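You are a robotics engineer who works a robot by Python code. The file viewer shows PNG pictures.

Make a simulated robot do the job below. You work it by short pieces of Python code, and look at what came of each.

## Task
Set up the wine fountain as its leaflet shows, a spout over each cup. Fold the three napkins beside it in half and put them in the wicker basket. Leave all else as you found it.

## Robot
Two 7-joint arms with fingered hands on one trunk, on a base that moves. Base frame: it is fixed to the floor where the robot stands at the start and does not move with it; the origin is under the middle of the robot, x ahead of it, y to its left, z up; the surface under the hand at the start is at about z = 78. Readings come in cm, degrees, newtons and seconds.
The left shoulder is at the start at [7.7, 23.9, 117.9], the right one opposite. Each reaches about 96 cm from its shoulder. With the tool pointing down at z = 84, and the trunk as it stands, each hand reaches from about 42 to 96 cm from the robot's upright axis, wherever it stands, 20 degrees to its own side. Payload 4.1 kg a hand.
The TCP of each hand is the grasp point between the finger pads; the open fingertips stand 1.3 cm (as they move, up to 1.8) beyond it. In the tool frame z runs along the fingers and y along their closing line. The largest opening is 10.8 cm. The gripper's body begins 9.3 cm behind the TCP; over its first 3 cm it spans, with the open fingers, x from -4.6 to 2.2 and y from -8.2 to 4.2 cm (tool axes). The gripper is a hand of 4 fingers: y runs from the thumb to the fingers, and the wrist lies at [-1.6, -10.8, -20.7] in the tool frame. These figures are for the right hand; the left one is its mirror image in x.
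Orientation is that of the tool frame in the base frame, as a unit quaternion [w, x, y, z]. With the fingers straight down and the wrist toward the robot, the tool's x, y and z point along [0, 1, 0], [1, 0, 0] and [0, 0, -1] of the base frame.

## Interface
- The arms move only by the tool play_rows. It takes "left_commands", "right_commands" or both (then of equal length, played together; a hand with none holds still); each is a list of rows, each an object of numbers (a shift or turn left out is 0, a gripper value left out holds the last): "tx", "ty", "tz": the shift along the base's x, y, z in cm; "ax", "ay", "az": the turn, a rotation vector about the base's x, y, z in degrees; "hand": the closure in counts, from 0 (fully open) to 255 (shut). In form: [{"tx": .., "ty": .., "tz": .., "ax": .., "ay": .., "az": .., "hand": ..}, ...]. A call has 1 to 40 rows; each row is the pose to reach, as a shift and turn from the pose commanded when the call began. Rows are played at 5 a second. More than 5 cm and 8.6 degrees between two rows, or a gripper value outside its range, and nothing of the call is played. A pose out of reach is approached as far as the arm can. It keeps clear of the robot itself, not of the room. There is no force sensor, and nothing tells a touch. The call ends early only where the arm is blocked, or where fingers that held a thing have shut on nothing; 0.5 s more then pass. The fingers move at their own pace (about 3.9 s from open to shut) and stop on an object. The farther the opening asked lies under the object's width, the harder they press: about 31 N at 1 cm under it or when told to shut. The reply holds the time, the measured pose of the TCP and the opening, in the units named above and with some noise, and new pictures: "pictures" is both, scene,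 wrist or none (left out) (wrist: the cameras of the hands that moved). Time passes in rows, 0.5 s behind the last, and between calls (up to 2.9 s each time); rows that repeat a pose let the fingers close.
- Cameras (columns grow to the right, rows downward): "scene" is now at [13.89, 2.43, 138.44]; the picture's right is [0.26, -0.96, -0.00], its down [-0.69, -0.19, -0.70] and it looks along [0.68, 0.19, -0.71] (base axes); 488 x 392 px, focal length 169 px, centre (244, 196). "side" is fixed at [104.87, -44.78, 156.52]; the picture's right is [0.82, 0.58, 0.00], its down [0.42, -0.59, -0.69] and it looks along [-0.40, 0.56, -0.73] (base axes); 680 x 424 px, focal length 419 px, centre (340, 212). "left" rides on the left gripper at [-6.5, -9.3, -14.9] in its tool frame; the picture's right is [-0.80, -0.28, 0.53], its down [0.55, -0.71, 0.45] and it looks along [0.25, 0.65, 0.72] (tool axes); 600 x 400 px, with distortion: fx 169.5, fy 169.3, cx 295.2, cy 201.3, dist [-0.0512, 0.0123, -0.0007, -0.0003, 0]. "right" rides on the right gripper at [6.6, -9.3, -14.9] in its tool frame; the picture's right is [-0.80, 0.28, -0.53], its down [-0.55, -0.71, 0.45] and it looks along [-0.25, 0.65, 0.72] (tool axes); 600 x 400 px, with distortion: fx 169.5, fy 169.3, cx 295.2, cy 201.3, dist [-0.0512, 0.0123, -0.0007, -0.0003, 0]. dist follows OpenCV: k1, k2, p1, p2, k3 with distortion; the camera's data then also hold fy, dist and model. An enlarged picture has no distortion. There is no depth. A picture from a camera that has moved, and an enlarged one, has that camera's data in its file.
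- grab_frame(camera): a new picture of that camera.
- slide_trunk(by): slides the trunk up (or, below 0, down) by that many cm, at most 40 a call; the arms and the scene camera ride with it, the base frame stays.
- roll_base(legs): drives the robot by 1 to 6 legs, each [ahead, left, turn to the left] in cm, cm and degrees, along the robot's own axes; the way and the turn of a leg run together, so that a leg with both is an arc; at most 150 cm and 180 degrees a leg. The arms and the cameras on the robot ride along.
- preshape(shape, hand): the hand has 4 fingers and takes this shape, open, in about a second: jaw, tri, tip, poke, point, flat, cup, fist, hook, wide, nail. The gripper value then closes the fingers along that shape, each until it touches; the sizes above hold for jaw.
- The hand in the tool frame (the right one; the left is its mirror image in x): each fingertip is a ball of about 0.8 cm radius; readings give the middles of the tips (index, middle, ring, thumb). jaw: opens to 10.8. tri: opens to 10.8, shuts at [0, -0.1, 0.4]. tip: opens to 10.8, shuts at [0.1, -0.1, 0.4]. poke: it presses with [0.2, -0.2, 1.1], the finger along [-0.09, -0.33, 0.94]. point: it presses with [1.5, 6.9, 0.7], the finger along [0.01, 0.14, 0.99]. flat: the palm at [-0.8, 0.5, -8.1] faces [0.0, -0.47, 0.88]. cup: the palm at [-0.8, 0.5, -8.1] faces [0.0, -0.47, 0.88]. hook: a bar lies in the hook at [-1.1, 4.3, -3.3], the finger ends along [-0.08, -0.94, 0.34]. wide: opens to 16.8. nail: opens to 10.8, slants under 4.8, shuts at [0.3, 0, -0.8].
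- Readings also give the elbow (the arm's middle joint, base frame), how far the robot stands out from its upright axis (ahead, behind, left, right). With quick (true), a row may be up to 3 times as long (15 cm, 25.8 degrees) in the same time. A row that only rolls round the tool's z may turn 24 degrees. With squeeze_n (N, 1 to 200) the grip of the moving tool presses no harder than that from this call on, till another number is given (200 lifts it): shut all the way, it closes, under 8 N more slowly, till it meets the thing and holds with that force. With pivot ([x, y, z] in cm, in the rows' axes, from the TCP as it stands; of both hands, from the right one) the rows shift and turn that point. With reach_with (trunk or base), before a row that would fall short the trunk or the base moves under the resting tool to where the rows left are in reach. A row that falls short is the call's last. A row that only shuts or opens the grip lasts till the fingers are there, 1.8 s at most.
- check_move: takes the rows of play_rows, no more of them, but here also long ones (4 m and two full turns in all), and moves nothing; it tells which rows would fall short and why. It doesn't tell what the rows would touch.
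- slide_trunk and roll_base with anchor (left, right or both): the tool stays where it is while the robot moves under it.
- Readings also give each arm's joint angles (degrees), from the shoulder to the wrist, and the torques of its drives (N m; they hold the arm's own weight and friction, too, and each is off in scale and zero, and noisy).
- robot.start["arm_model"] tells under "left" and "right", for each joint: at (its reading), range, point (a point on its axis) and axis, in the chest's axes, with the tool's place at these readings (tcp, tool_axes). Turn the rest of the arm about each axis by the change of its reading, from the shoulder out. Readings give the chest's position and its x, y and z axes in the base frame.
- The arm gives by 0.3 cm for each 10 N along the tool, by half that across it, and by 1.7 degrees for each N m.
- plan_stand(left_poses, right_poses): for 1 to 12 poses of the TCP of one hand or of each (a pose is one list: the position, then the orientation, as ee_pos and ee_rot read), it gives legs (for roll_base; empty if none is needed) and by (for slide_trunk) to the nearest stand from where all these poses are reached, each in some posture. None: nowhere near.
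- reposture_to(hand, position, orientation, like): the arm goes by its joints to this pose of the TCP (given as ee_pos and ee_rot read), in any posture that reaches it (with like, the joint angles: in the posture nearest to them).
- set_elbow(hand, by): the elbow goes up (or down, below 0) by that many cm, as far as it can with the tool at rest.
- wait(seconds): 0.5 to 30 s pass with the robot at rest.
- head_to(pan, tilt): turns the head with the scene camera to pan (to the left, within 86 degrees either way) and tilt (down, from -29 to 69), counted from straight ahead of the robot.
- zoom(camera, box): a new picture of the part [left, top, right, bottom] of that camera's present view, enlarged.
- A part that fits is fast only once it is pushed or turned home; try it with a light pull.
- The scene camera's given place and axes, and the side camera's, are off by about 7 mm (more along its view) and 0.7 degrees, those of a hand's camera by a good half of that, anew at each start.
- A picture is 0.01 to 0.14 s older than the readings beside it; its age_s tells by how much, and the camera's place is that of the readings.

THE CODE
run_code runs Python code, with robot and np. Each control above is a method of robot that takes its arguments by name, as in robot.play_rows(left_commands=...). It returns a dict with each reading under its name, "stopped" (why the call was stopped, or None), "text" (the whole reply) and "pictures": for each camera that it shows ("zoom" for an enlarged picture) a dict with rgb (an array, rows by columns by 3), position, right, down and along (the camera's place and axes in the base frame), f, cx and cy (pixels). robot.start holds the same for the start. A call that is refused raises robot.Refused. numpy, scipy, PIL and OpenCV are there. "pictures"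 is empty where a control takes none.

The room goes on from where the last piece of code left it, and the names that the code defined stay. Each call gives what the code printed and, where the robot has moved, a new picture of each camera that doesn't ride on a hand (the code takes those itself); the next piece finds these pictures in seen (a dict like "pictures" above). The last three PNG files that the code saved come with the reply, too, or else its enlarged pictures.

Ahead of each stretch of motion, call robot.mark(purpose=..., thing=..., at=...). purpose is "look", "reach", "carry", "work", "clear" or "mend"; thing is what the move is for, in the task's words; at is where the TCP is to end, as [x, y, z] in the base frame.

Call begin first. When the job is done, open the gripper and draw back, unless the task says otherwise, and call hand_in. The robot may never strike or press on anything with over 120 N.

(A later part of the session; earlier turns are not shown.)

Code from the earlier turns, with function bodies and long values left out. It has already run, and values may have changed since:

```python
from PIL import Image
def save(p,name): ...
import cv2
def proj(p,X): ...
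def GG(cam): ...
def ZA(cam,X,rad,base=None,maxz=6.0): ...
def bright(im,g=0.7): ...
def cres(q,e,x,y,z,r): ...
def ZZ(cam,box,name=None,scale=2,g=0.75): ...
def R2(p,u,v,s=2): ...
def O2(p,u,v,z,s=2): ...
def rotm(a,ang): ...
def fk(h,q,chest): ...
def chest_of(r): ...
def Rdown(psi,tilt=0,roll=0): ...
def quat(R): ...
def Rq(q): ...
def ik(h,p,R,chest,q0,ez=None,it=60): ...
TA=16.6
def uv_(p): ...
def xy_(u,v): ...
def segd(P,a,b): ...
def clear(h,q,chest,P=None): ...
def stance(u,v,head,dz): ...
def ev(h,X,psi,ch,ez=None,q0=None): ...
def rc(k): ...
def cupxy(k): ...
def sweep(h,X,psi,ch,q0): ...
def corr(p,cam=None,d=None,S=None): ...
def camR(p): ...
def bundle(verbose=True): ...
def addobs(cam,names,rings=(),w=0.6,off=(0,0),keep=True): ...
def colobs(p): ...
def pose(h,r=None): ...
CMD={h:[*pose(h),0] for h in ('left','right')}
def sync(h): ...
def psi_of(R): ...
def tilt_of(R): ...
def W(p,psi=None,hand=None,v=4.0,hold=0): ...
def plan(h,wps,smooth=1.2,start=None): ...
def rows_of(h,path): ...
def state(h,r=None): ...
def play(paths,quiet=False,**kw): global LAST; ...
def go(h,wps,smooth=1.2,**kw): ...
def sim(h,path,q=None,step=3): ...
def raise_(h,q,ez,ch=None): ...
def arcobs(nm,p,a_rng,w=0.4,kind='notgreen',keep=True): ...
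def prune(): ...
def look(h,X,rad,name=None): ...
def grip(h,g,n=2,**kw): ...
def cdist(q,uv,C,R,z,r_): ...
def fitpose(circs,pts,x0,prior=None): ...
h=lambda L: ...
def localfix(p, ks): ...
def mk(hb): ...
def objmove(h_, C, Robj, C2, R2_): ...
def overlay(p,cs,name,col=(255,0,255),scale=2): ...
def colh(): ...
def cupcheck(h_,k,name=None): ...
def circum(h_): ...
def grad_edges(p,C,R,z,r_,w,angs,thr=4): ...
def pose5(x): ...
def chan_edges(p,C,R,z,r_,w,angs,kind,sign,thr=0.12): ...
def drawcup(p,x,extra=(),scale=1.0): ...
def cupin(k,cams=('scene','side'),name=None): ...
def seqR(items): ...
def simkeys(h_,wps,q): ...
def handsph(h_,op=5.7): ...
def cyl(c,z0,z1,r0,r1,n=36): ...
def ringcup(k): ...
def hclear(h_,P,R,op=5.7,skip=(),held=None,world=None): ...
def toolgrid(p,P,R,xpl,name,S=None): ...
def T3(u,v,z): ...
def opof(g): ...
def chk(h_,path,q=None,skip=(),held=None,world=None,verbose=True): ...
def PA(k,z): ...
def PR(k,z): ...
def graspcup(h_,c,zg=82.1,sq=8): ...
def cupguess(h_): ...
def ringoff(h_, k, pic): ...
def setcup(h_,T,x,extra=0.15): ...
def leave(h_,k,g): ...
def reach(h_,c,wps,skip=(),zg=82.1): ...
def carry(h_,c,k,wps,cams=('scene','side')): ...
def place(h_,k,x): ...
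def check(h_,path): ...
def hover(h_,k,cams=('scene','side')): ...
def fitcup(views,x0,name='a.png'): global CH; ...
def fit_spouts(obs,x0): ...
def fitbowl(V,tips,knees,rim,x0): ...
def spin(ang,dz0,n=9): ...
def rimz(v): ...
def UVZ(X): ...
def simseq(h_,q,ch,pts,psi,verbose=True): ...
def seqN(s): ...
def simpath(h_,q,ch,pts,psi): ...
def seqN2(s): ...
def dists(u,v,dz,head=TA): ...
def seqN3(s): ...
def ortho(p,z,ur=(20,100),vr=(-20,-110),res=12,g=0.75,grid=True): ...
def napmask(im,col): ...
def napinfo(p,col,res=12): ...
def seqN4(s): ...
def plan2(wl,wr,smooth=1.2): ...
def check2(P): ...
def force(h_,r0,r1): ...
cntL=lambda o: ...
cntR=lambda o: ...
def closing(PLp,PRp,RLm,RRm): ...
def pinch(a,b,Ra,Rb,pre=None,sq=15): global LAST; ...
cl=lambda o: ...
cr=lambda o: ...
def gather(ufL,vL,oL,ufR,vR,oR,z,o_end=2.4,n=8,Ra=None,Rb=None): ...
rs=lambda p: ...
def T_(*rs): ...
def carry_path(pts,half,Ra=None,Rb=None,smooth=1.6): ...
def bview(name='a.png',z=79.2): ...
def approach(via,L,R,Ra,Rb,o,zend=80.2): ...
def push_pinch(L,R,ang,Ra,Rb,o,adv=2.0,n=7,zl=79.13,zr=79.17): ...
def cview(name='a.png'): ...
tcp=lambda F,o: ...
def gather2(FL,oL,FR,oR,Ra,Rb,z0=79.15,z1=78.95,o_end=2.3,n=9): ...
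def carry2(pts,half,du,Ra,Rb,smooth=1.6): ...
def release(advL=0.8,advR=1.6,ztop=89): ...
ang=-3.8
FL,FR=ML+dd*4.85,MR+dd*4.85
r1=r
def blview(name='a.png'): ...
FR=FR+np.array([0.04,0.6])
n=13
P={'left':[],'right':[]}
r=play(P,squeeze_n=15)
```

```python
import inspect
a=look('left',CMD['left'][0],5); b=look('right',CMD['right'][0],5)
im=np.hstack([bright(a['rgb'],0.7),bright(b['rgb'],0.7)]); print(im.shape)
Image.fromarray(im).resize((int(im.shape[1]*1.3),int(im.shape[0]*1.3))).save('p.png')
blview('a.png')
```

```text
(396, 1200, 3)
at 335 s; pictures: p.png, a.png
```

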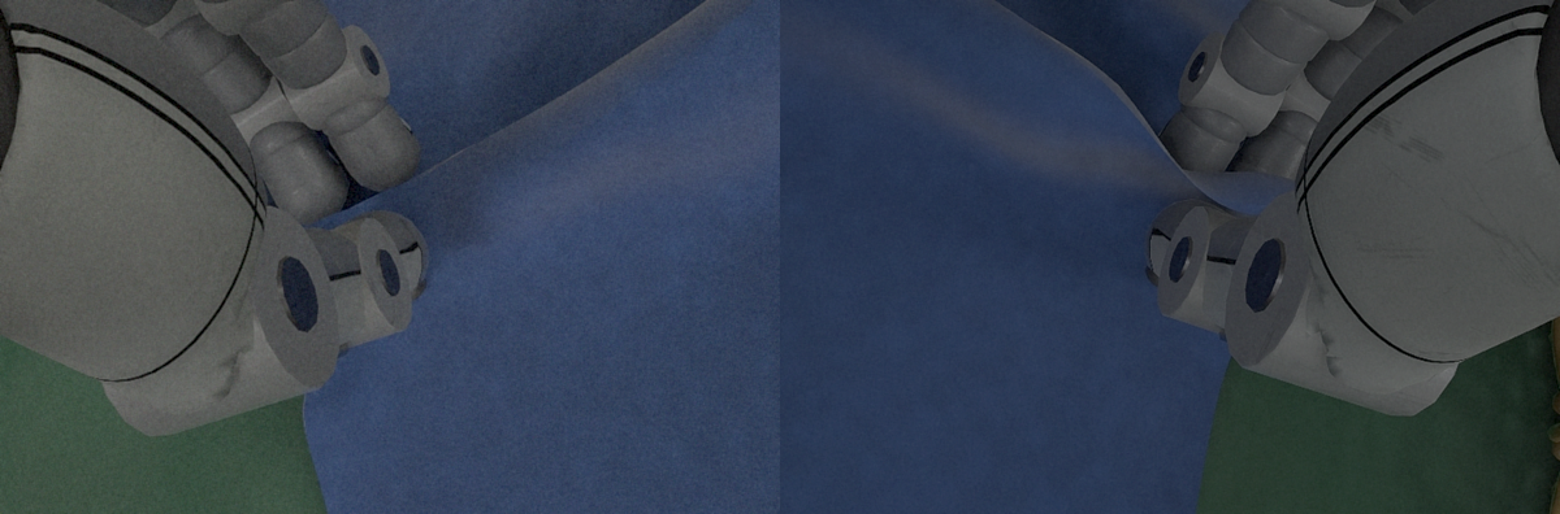

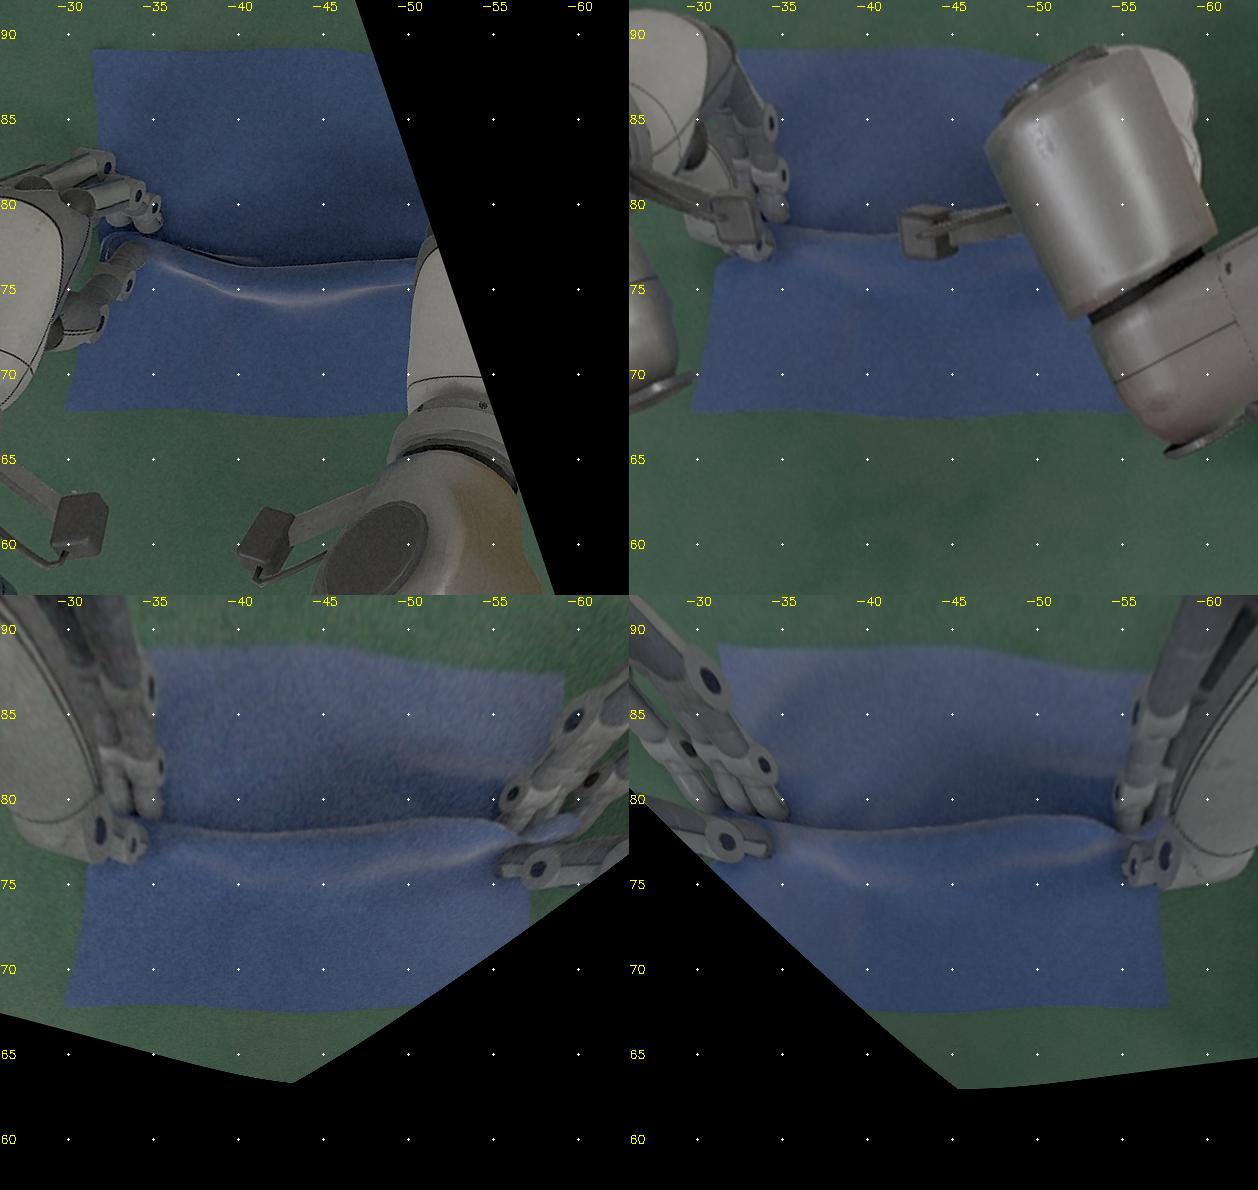

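```python
a=CMD['left'][0].copy(); b=CMD['right'][0].copy(); a[2]=78.98; b[2]=79.05
Ra=CMD['left'][1]; Rb=CMD['right'][1]
robot.mark(purpose='work',thing='blue napkin',at=a.tolist())
r=pinch(a,b,Ra,Rb,sq=6)
a_=look('left',CMD['left'][0],5); b_=look('right',CMD['right'][0],5)
im=np.hstack([bright(a_['rgb'],0.7),bright(b_['rgb'],0.7)])
Image.fromarray(im).resize((int(im.shape[1]*1.3),int(im.shape[0]*1.3))).save('p.png')
s_=look('side',CMD['left'][0],7,'s.png')
blview('a.png')
```

```text
left t 335.7 pos [ 84.81 -10.34  79.21] err [0.23 0.02 0.23] psi 10.8 tilt [ 0.17 -1.78] open 0.99 
   q [34.9, 48.4, -67.8, 81.8, 18.8, -35.6, 64.5] elbow uvz [ 39. -17.] 113.2 clr [10.  9. 11. 29. 29. 38.] 
   tau [13.42, 9.0, 5.52, 2.51, -0.25, -0.5, -0.36] tips [[-0.83, 1.09, 0.41], [0.98, 1.11, 0.33], [2.68, 0.8, -0.02], [-0.24, -0.6, 0.1]] stopped None
right t 335.7 pos [ 89.24 -31.38  79.18] err [-0.06  0.01  0.13] psi 14.8 tilt [ 0.55 -1.73] open 1.32 
   q [69.8, 6.2, -114.1, 66.0, 31.2, -54.9, 117.0] elbow uvz [ 54. -83.] 118.8 clr [73. 66. 51. 50. 51. 46.] 
   tau [20.07, 2.88, 6.14, -0.93, -0.71, -0.07, -0.04] tips [[0.83, 1.03, 0.28], [-1.0, 1.38, 0.31], [-2.89, 0.89, 0.04], [0.23, -0.7, 0.06]] stopped None
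at 336 s; pictures: scene, side, p.png, s.png, a.png
```

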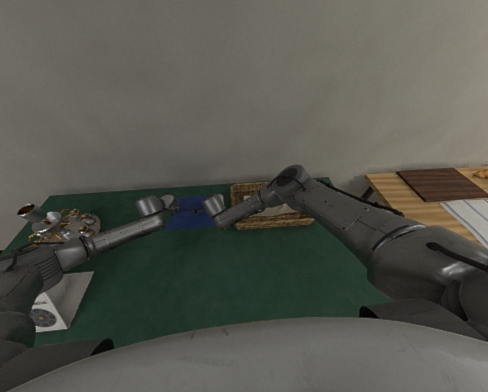

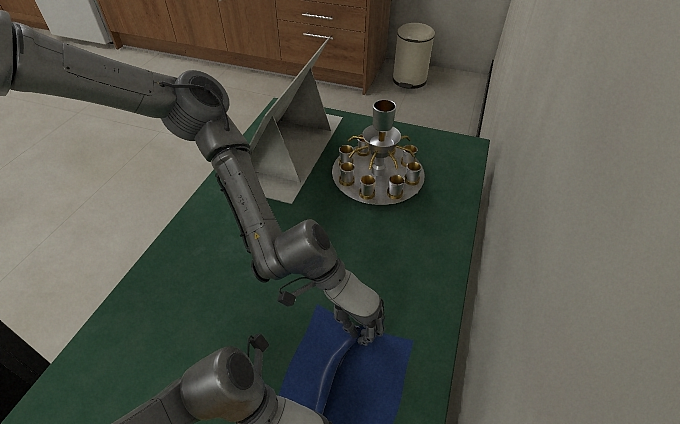

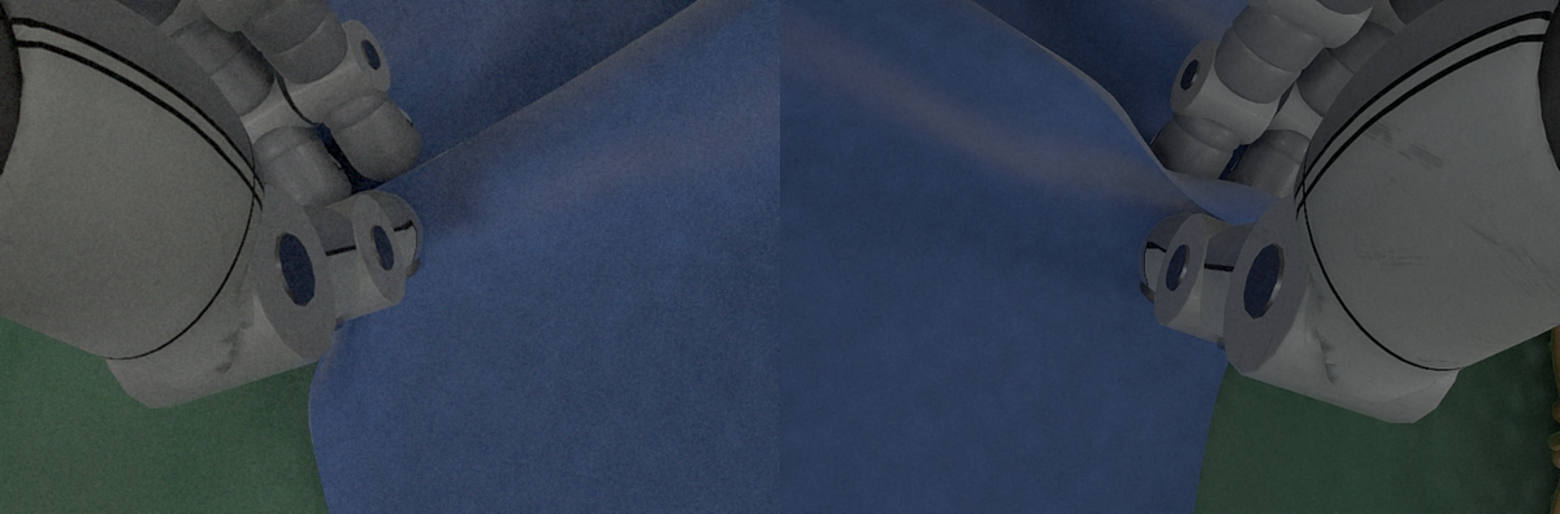

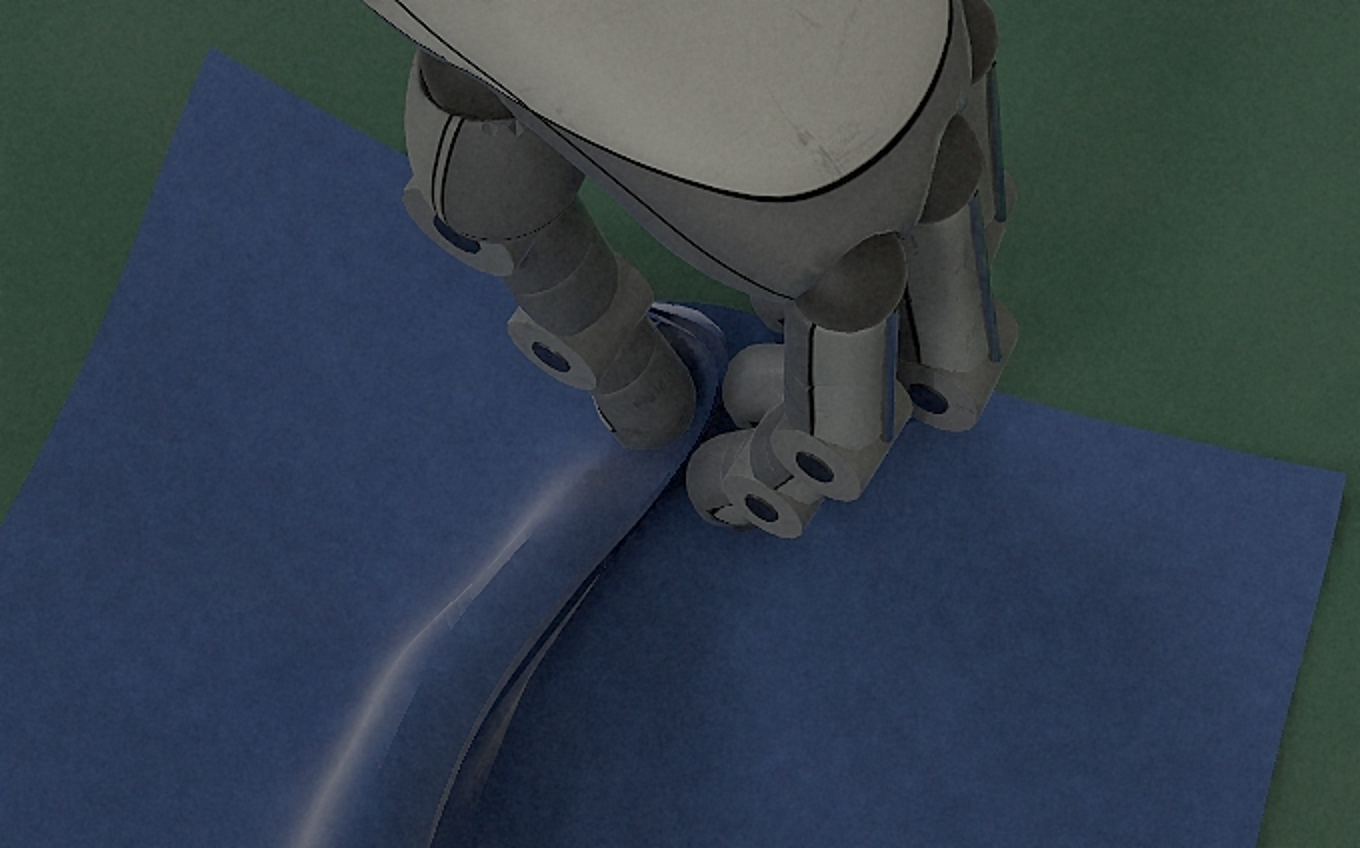

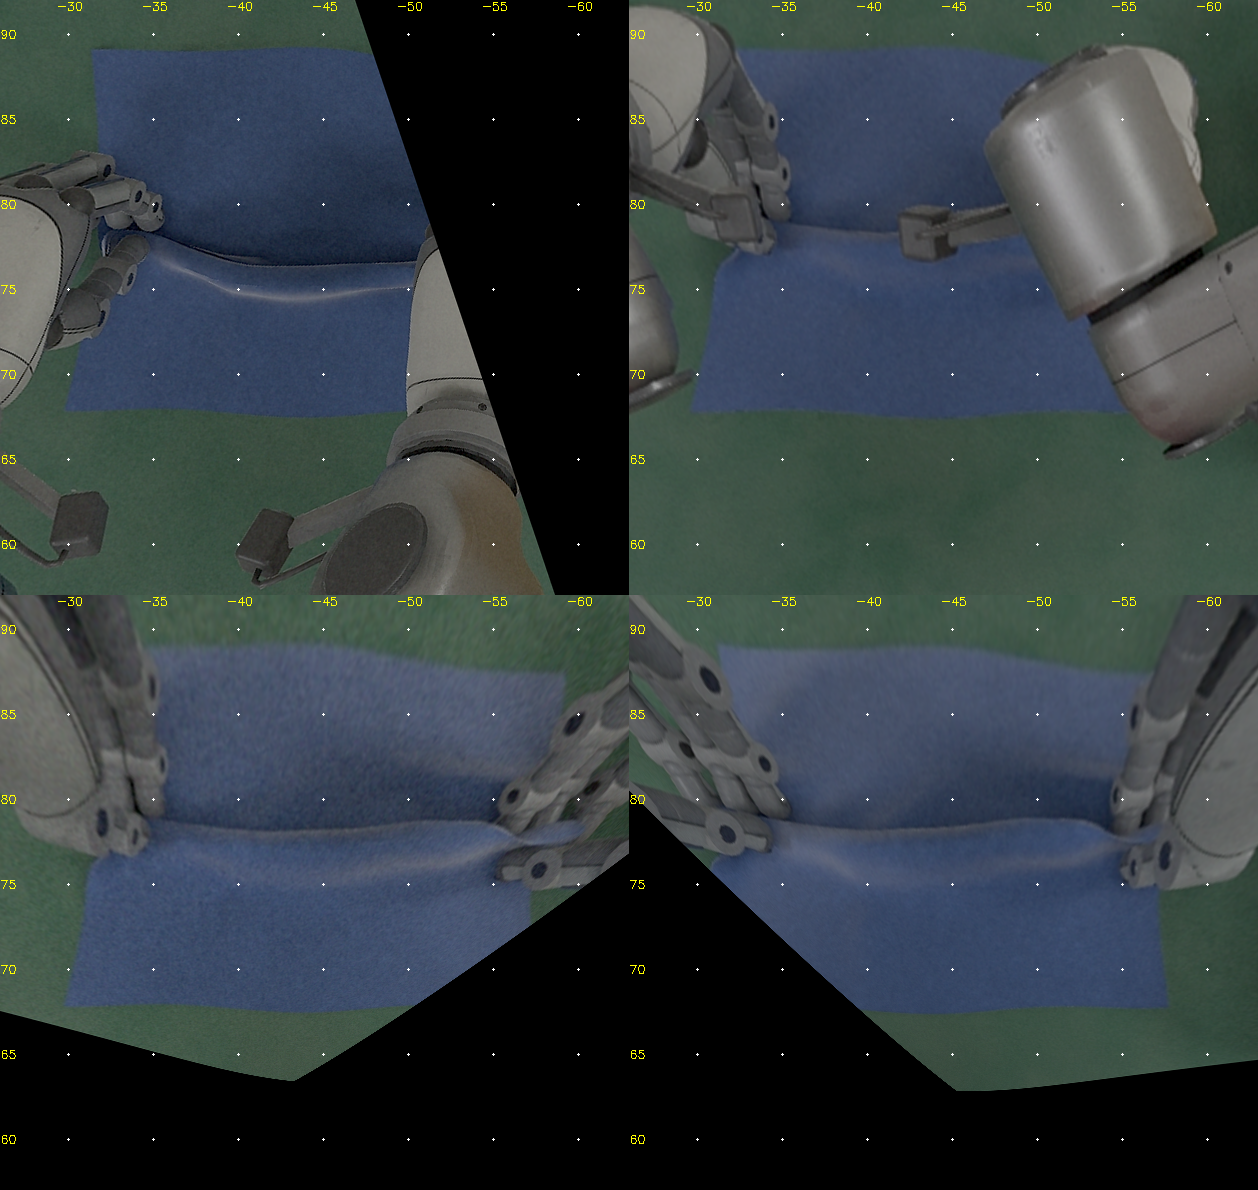

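```python
ua,va,_=UVZ(CMD['left'][0]); ub,vb,_=UVZ(CMD['right'][0]); print(ua,va,ub,vb)
robot.mark(purpose='work',thing='blue napkin',at=T3(ua,va,85.5).tolist())
Z=[(79.45,.17),(80.3,.5),(82,1.0),(85.5,1.6)]
P=plan2([W(T3(ua,va,z),Ra,v=s) for z,s in Z],[W(T3(ub,vb,z),Rb,v=s) for z,s in Z],1.2)
print(len(P['left']))
r=play(P,squeeze_n=9)
if r['stopped']: sync('left'); sync('right')
a_=look('left',CMD['left'][0],9); b_=look('right',CMD['right'][0],9)
im=np.hstack([bright(a_['rgb'],0.7),bright(b_['rgb'],0.7)])
Image.fromarray(im).resize((int(im.shape[1]*1.3),int(im.shape[0]*1.3))).save('p.png')
s_=look('side',CMD['left'][0],14,'s.png')
blview('a.png')
```

```text
78.1 -34.1 76.6 -55.6
10
left t 338.2 pos [ 84.7  -10.31  85.49] err [ 0.11  0.06 -0.01] psi 10.8 tilt [ 0.23 -1.53] open 0.36 
   q [37.9, 54.7, -67.3, 92.7, 23.8, -42.2, 64.1] elbow uvz [ 39. -14.] 116.9 clr [10.  9. 11. 28. 29. 38.] 
   tau [19.22, 10.66, 9.58, 3.45, -0.97, 0.22, -0.29] tips [[-0.89, 0.83, 0.37], [1.02, 0.7, 0.36], [2.72, 0.33, -0.08], [-0.15, -0.55, 0.08]] stopped None
right t 338.2 pos [ 89.32 -31.35  85.45] err [ 0.03  0.05 -0.05] psi 14.8 tilt [ 0.55 -1.73] open 0.73 
   q [76.2, 11.3, -111.5, 77.8, 34.2, -60.4, 117.3] elbow uvz [ 56. -85.] 123.7 clr [76. 68. 51. 50. 51. 45.] 
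   tau [22.07, 4.62, 7.67, -0.59, -1.11, -0.38, 0.02] tips [[0.91, 1.01, 0.33], [-0.97, 1.18, 0.28], [-2.77, 0.73, 0.15], [0.22, -0.61, 0.2]] stopped None
at 338 s; pictures: scene, side, p.png, s.png, a.png
```

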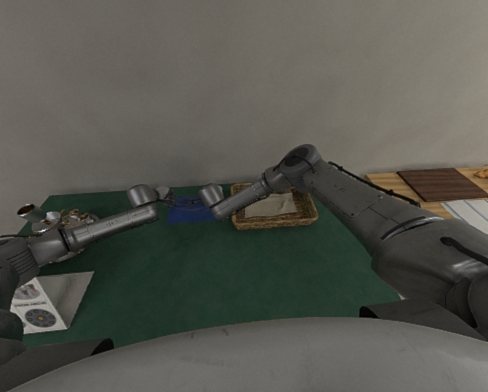

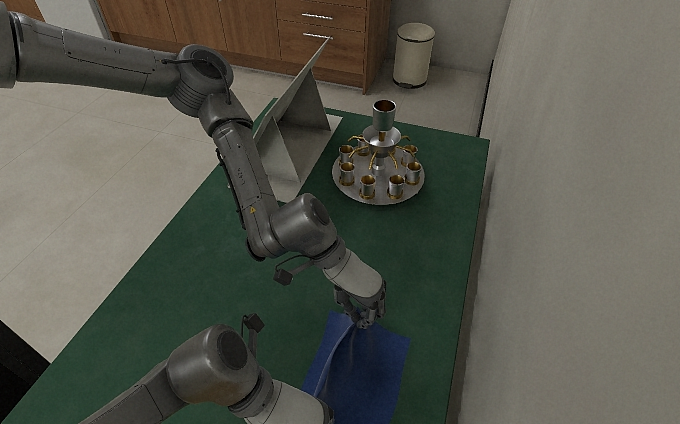

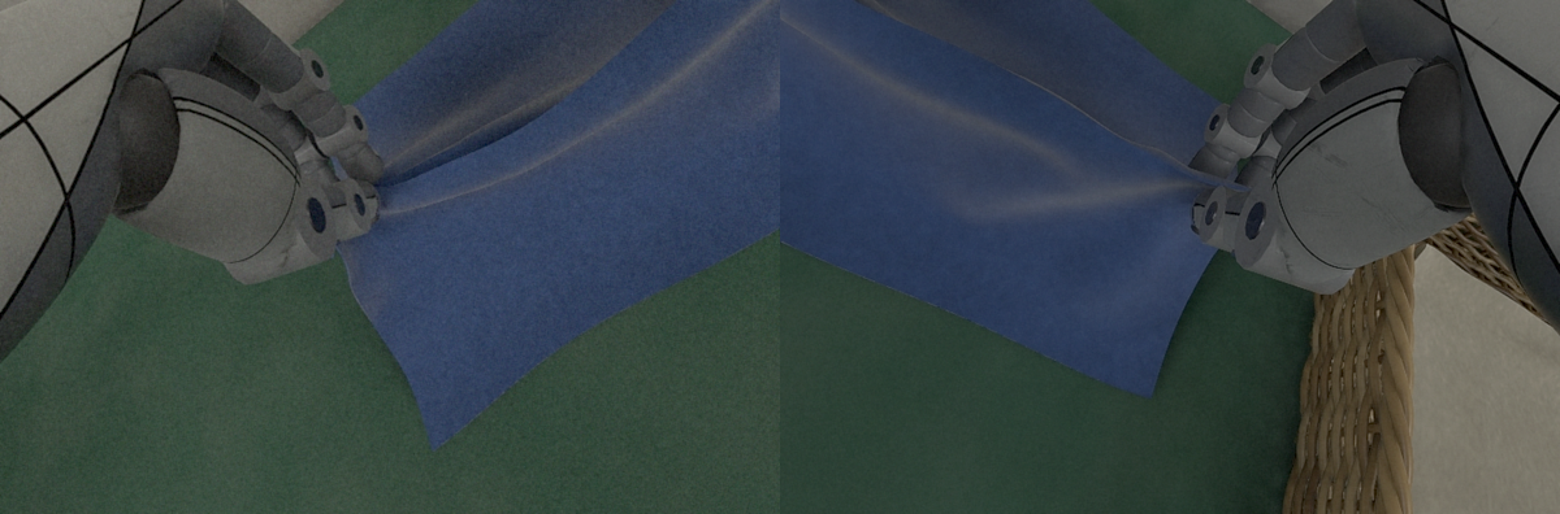

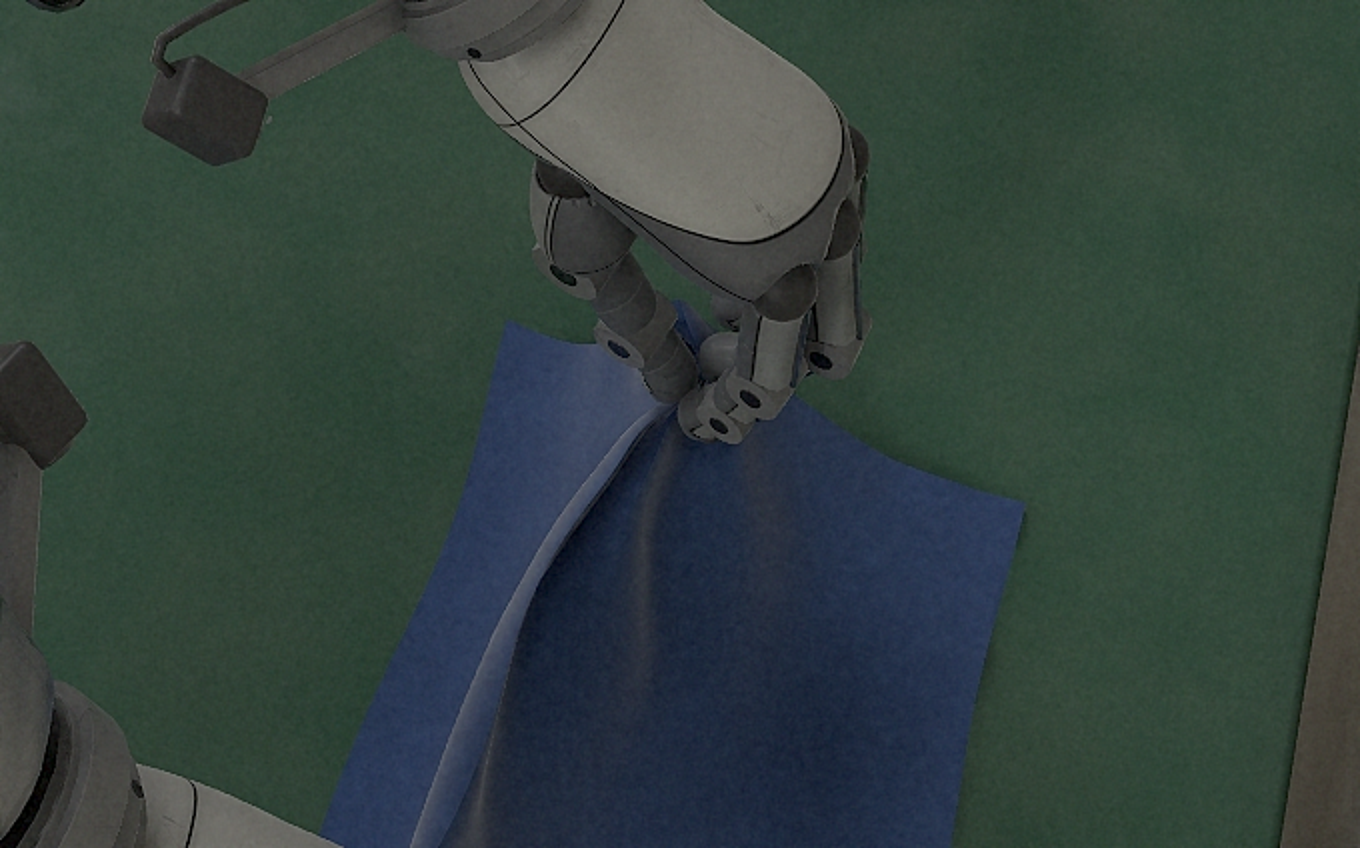

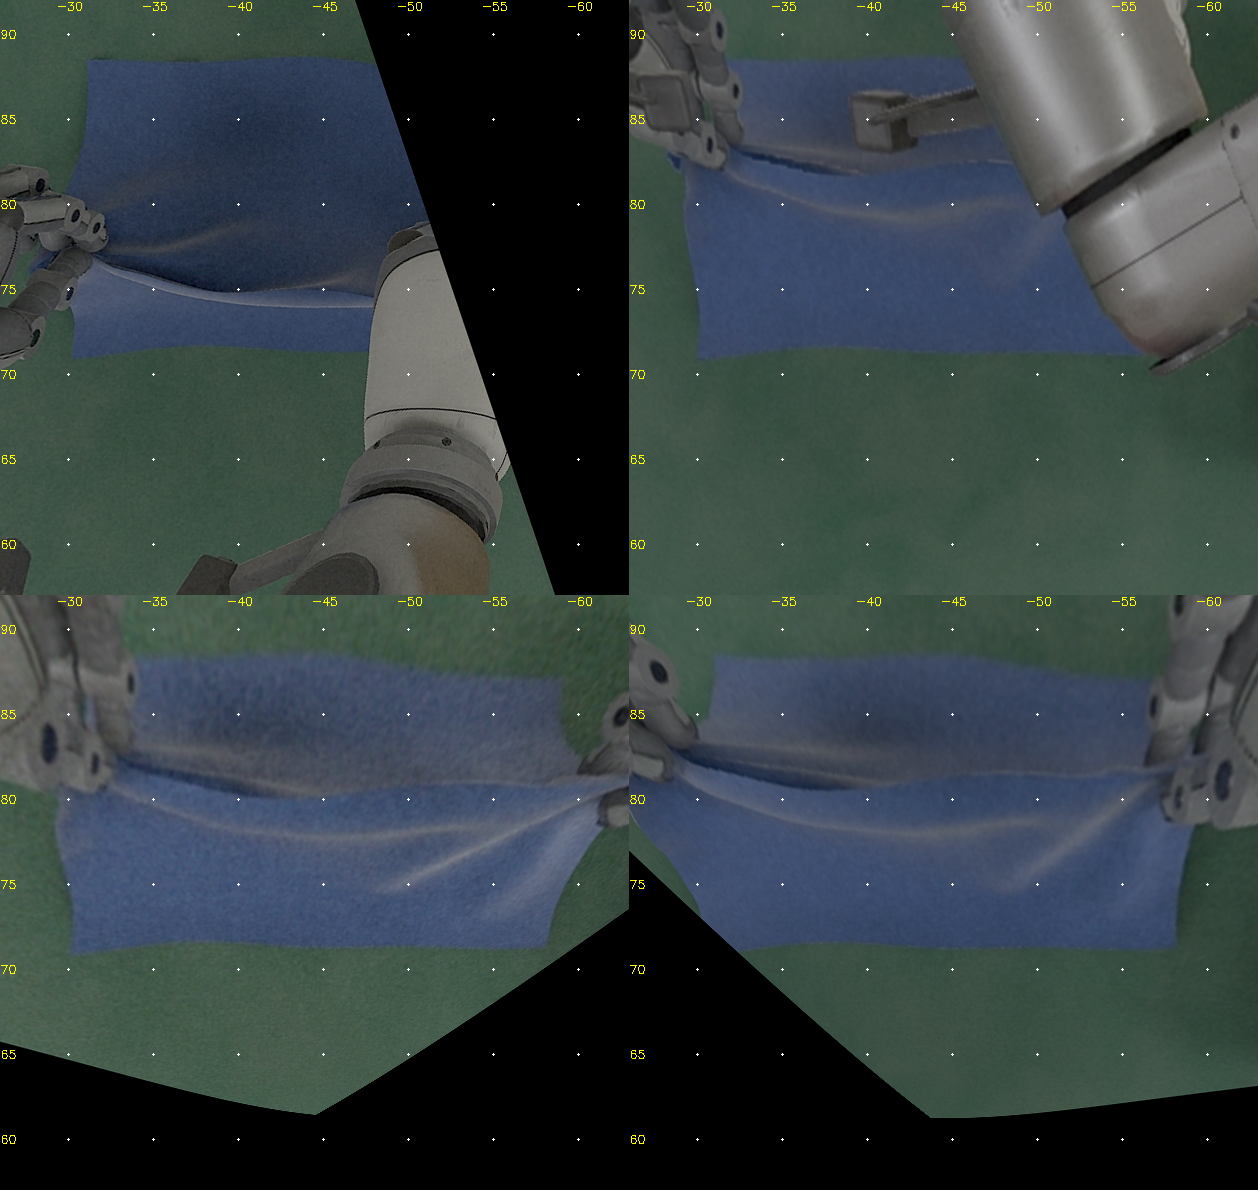

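```python
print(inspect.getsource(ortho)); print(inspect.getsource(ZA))
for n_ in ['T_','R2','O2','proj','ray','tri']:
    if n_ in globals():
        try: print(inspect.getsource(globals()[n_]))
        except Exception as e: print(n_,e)
e1=look('left',T3(78,-58,81),11,'e1.png'); e2=look('right',T3(79,-31,81),11,'e2.png')
e3=look('scene',T3(78,-36,81),11,'e3.png')
```

```text
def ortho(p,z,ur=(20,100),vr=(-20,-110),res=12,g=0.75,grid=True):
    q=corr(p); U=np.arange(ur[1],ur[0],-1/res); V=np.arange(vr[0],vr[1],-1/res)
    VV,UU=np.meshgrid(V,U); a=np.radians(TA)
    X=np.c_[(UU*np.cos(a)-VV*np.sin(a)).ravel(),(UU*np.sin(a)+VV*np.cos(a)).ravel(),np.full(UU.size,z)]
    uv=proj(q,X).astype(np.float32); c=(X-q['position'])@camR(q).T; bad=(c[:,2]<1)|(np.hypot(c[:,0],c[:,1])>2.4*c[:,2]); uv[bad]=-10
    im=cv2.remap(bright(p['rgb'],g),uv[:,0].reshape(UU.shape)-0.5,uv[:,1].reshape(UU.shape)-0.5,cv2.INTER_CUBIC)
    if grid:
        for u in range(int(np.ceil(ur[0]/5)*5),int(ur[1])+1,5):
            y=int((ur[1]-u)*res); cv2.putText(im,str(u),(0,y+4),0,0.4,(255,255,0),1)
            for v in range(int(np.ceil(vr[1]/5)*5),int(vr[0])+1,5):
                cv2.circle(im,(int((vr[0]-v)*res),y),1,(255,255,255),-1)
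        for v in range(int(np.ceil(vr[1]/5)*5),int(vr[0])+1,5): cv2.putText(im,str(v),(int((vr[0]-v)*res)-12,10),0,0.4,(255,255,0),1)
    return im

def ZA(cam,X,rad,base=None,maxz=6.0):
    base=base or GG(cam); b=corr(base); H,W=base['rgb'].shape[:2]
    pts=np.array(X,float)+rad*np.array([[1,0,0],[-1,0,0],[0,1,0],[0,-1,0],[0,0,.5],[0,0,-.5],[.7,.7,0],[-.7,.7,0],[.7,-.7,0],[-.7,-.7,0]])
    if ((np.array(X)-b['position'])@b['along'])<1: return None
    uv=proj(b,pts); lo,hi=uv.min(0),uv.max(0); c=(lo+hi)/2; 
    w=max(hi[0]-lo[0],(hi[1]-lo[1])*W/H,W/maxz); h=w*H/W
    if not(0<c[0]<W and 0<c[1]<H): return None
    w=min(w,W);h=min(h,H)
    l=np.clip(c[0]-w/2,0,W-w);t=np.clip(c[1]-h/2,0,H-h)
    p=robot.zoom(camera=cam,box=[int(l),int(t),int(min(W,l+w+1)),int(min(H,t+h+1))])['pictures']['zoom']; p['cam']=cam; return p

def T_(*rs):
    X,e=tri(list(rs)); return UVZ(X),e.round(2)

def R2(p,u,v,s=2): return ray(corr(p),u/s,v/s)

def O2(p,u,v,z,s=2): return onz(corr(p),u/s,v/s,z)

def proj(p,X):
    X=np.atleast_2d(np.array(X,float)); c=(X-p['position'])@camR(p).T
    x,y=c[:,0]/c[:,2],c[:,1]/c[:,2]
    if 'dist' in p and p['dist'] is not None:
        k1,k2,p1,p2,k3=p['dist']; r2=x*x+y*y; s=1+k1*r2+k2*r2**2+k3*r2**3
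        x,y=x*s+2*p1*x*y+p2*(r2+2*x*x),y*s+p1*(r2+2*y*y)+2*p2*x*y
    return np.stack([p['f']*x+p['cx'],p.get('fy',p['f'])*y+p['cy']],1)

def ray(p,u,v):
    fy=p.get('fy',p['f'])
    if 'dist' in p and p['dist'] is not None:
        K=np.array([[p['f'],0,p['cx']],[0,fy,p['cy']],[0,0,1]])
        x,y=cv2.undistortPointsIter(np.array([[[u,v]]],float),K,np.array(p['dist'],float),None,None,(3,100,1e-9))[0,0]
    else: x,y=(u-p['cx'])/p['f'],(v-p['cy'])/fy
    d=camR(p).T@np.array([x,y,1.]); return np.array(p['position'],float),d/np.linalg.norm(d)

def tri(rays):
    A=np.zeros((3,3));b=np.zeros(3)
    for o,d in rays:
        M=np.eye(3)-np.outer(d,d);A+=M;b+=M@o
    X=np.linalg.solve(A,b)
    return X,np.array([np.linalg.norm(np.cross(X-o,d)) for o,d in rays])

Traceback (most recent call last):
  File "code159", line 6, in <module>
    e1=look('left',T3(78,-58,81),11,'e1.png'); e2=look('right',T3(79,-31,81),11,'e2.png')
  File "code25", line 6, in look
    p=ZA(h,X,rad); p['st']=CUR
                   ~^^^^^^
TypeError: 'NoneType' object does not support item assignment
at 338 s; pictures: none, as the robot has not moved
```

```python
def vortho(p,v0,ur,zr,res=30,g=0.65,slope=0.0):
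    q=corr(p); U=np.arange(ur[0],ur[1],1/res); Zs=np.arange(zr[1],zr[0],-1/res)
    UU,ZZ_=np.meshgrid(U,Zs); VV=v0+slope*(UU-78); a=np.radians(TA)
    X=np.c_[(UU*np.cos(a)-VV*np.sin(a)).ravel(),(UU*np.sin(a)+VV*np.cos(a)).ravel(),ZZ_.ravel()]
    uv=proj(q,X).astype(np.float32); c=(X-q['position'])@camR(q).T; bad=(c[:,2]<1)|(np.hypot(c[:,0],c[:,1])>2.4*c[:,2]); uv[bad]=-10
    im=cv2.remap(bright(p['rgb'],g),uv[:,0].reshape(UU.shape)-0.5,uv[:,1].reshape(UU.shape)-0.5,cv2.INTER_CUBIC)
    for u in range(int(np.ceil(ur[0]/2)*2),int(ur[1])+1,2):
        x=int((u-ur[0])*res); cv2.putText(im,str(u),(x-8,10),0,0.4,(255,255,0),1)
        for z in range(int(np.ceil(zr[0]/2)*2),int(zr[1])+1,2): cv2.circle(im,(x,int((zr[1]-z)*res)),1,(255,255,255),-1)
    for z in range(int(np.ceil(zr[0]/2)*2),int(zr[1])+1,2): cv2.putText(im,str(z),(0,int((zr[1]-z)*res)+4),0,0.4,(255,255,0),1)
    return im
pL_=GG('left'); pR_=GG('right')
save(np.vstack([vortho(pL_,-58.5,(67,92),(76,90),40,slope=-0.06),vortho(pR_,-30.8,(67,92),(76,90),40,slope=-0.06)]),'v.png')
im=np.vstack([bright(pL_['rgb'],0.7),bright(pR_['rgb'],0.7)])
Image.fromarray(im).resize((1200,1600),Image.BICUBIC).save('w.png')
e3=look('scene',T3(78,-36,81),11,'e3.png')
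```

```text
at 338 s; pictures: v.png, w.png, e3.png
```

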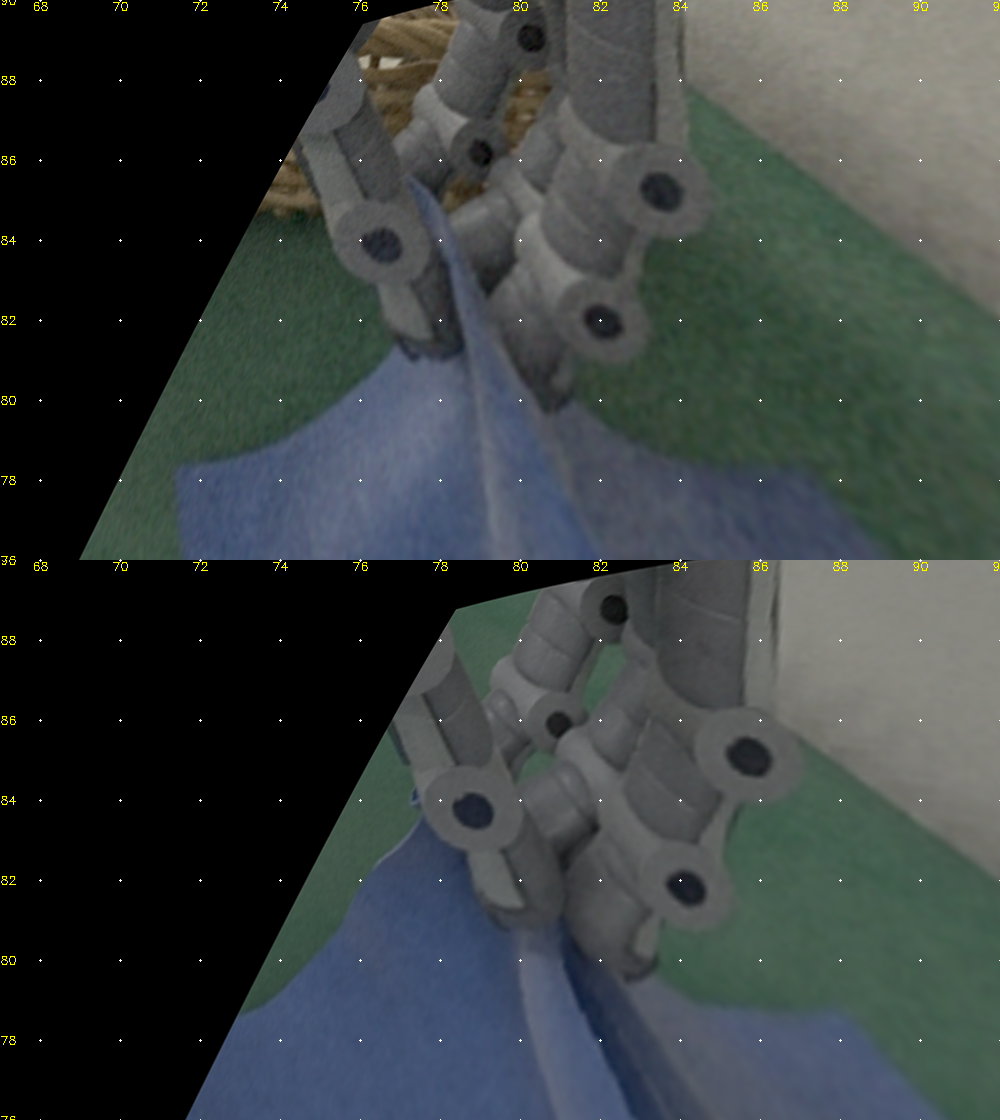

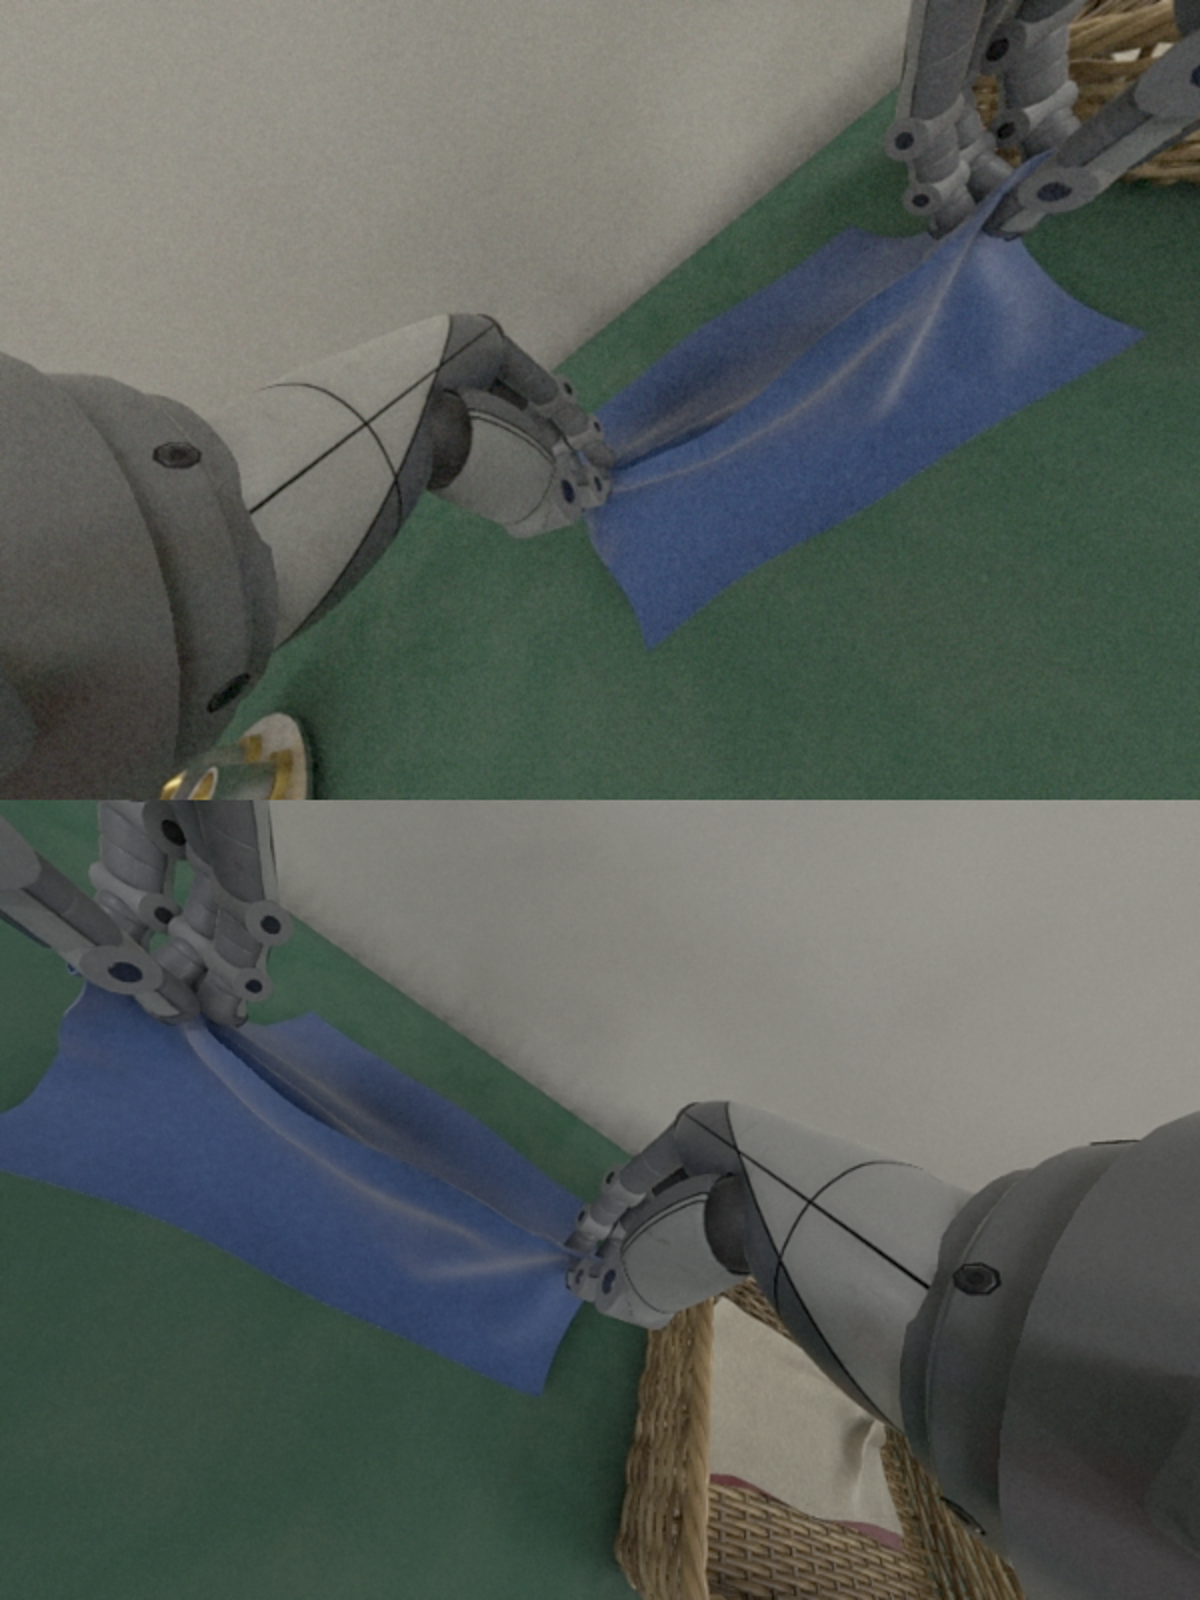

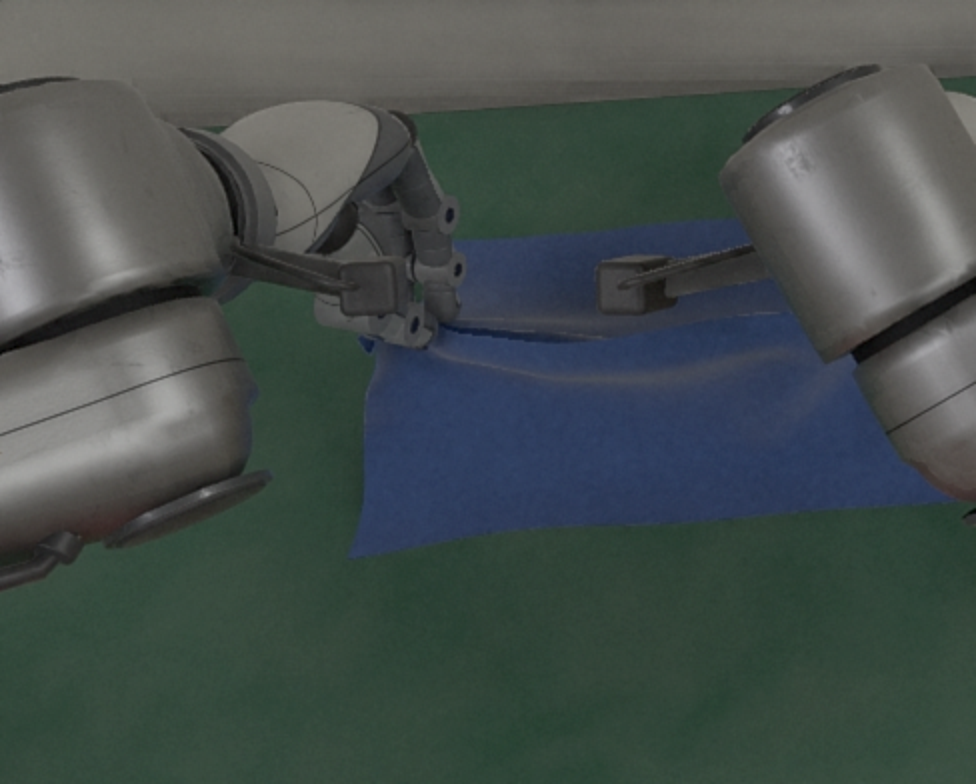

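```python
BV=-84.4
RaF=Rdown(TA-2,-1.2); RbF=Rdown(TA+2,-1.8)
def two(pts,smooth=1.6):
    wl=[];wr=[]
    for u,v,z,s,f in pts:   # f: share of the turn that squares the napkin to the basket
        an=np.radians(-4.0*(1-f)); h=10.8
        wl.append(W(T3(u-h*np.sin(an),v+h*np.cos(an),z),Rdown(TA-2-3.8*(1-f),-1.3),v=s))
        wr.append(W(T3(u+h*np.sin(an),v-h*np.cos(an),z),Rdown(TA+2-3.8*(1-f),-1.8),v=s))
    return plan2(wl,wr,smooth)
P=two([(77.4,-44.85,92.5,1.8,0.0),(76,-46,99,2.2,0.2),(73,-54,102.5,2.8,0.5),(69,-74,102.5,3.2,0.9),(68.3,-82,101.5,2.4,1),(68.5,BV,99,1.5,1)],2.0)
print(len(P['left']),UVZ(P['left'][0][0]),UVZ(P['right'][0][0]),UVZ(P['left'][-1][0]),UVZ(P['right'][-1][0]))
check2(P)
```

```text
25 [ 78.1 -34.1  86. ] [ 76.6 -55.6  86. ] [ 68.5 -73.6  99. ] [ 68.5 -95.2  99. ]
every row is in reach
left fingertips at the last pose, as now bent (base frame): [[87.7, -51.6, 98.6], [87.2, -49.8, 98.7], [86.4, -48.2, 98.9], [86.3, -51.3, 98.8]]
right fingertips at the last pose, as now bent (base frame): [[93.5, -70.5, 98.6], [94.3, -72.2, 98.7], [94.4, -74.1, 98.9], [92.2, -
at 338 s; pictures: scene, side
```

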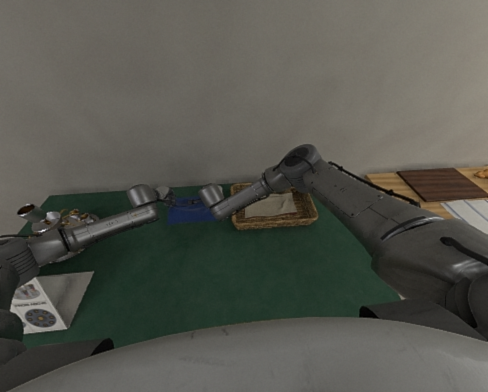

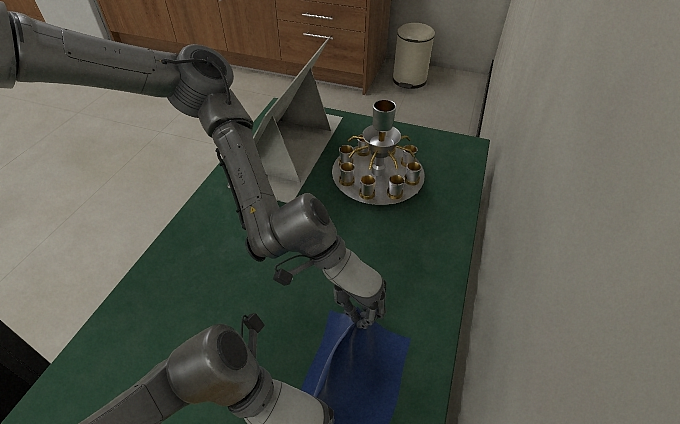

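```python
P=two([(77.4,-44.85,92,1.8,0.0),(76.5,-45.5,97,1.8,0.15)],1.6)
robot.mark(purpose='work',thing='blue napkin',at=P['left'][-1][0].tolist())
r=play(P)
if r['stopped']: sync('left'); sync('right')
pL_=GG('left'); pR_=GG('right')
im=np.vstack([bright(pL_['rgb'],0.7),bright(pR_['rgb'],0.7)])
Image.fromarray(im).resize((1200,1600),Image.BICUBIC).save('w.png')
e3=look('scene',T3(76,-45,89),17,'e3.png'); s_=look('side',T3(77,-36,88),13,'s.png')
```

```text
left t 340.6 pos [ 83.92 -11.23  96.95] err [ 0.08  0.   -0.05] psi 11.3 tilt [ 0.11 -1.13] open 0.36 
   q [45.1, 64.3, -65.8, 108.6, 33.5, -52.9, 64.8] elbow uvz [ 40. -11.] 123.8 clr [15. 13. 15. 30. 31. 39.] 
   tau [19.2, 10.61, 10.46, 2.33, -1.17, 0.34, -0.29] tips [[-0.89, 0.83, 0.37], [1.02, 0.7, 0.36], [2.72, 0.33, -0.08], [-0.15, -0.55, 0.08]] stopped None
right t 340.6 pos [ 88.76 -32.23  97.02] err [-0.02  0.03  0.02] psi 15.3 tilt [ 0.56 -1.72] open 0.73 
   q [86.7, 19.9, -106.4, 95.0, 41.2, -67.7, 116.2] elbow uvz [ 58. -88.] 132.3 clr [82. 73. 53. 52. 53. 47.] 
   tau [22.25, 5.95, 8.7, -1.06, -1.21, -0.31, 0.01] tips [[0.91, 1.01, 0.33], [-0.97, 1.18, 0.28], [-2.77, 0.73, 0.15], [0.22, -0.61, 0.2]] stopped None
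at 341 s; pictures: scene, side, w.png, e3.png, s.png
```

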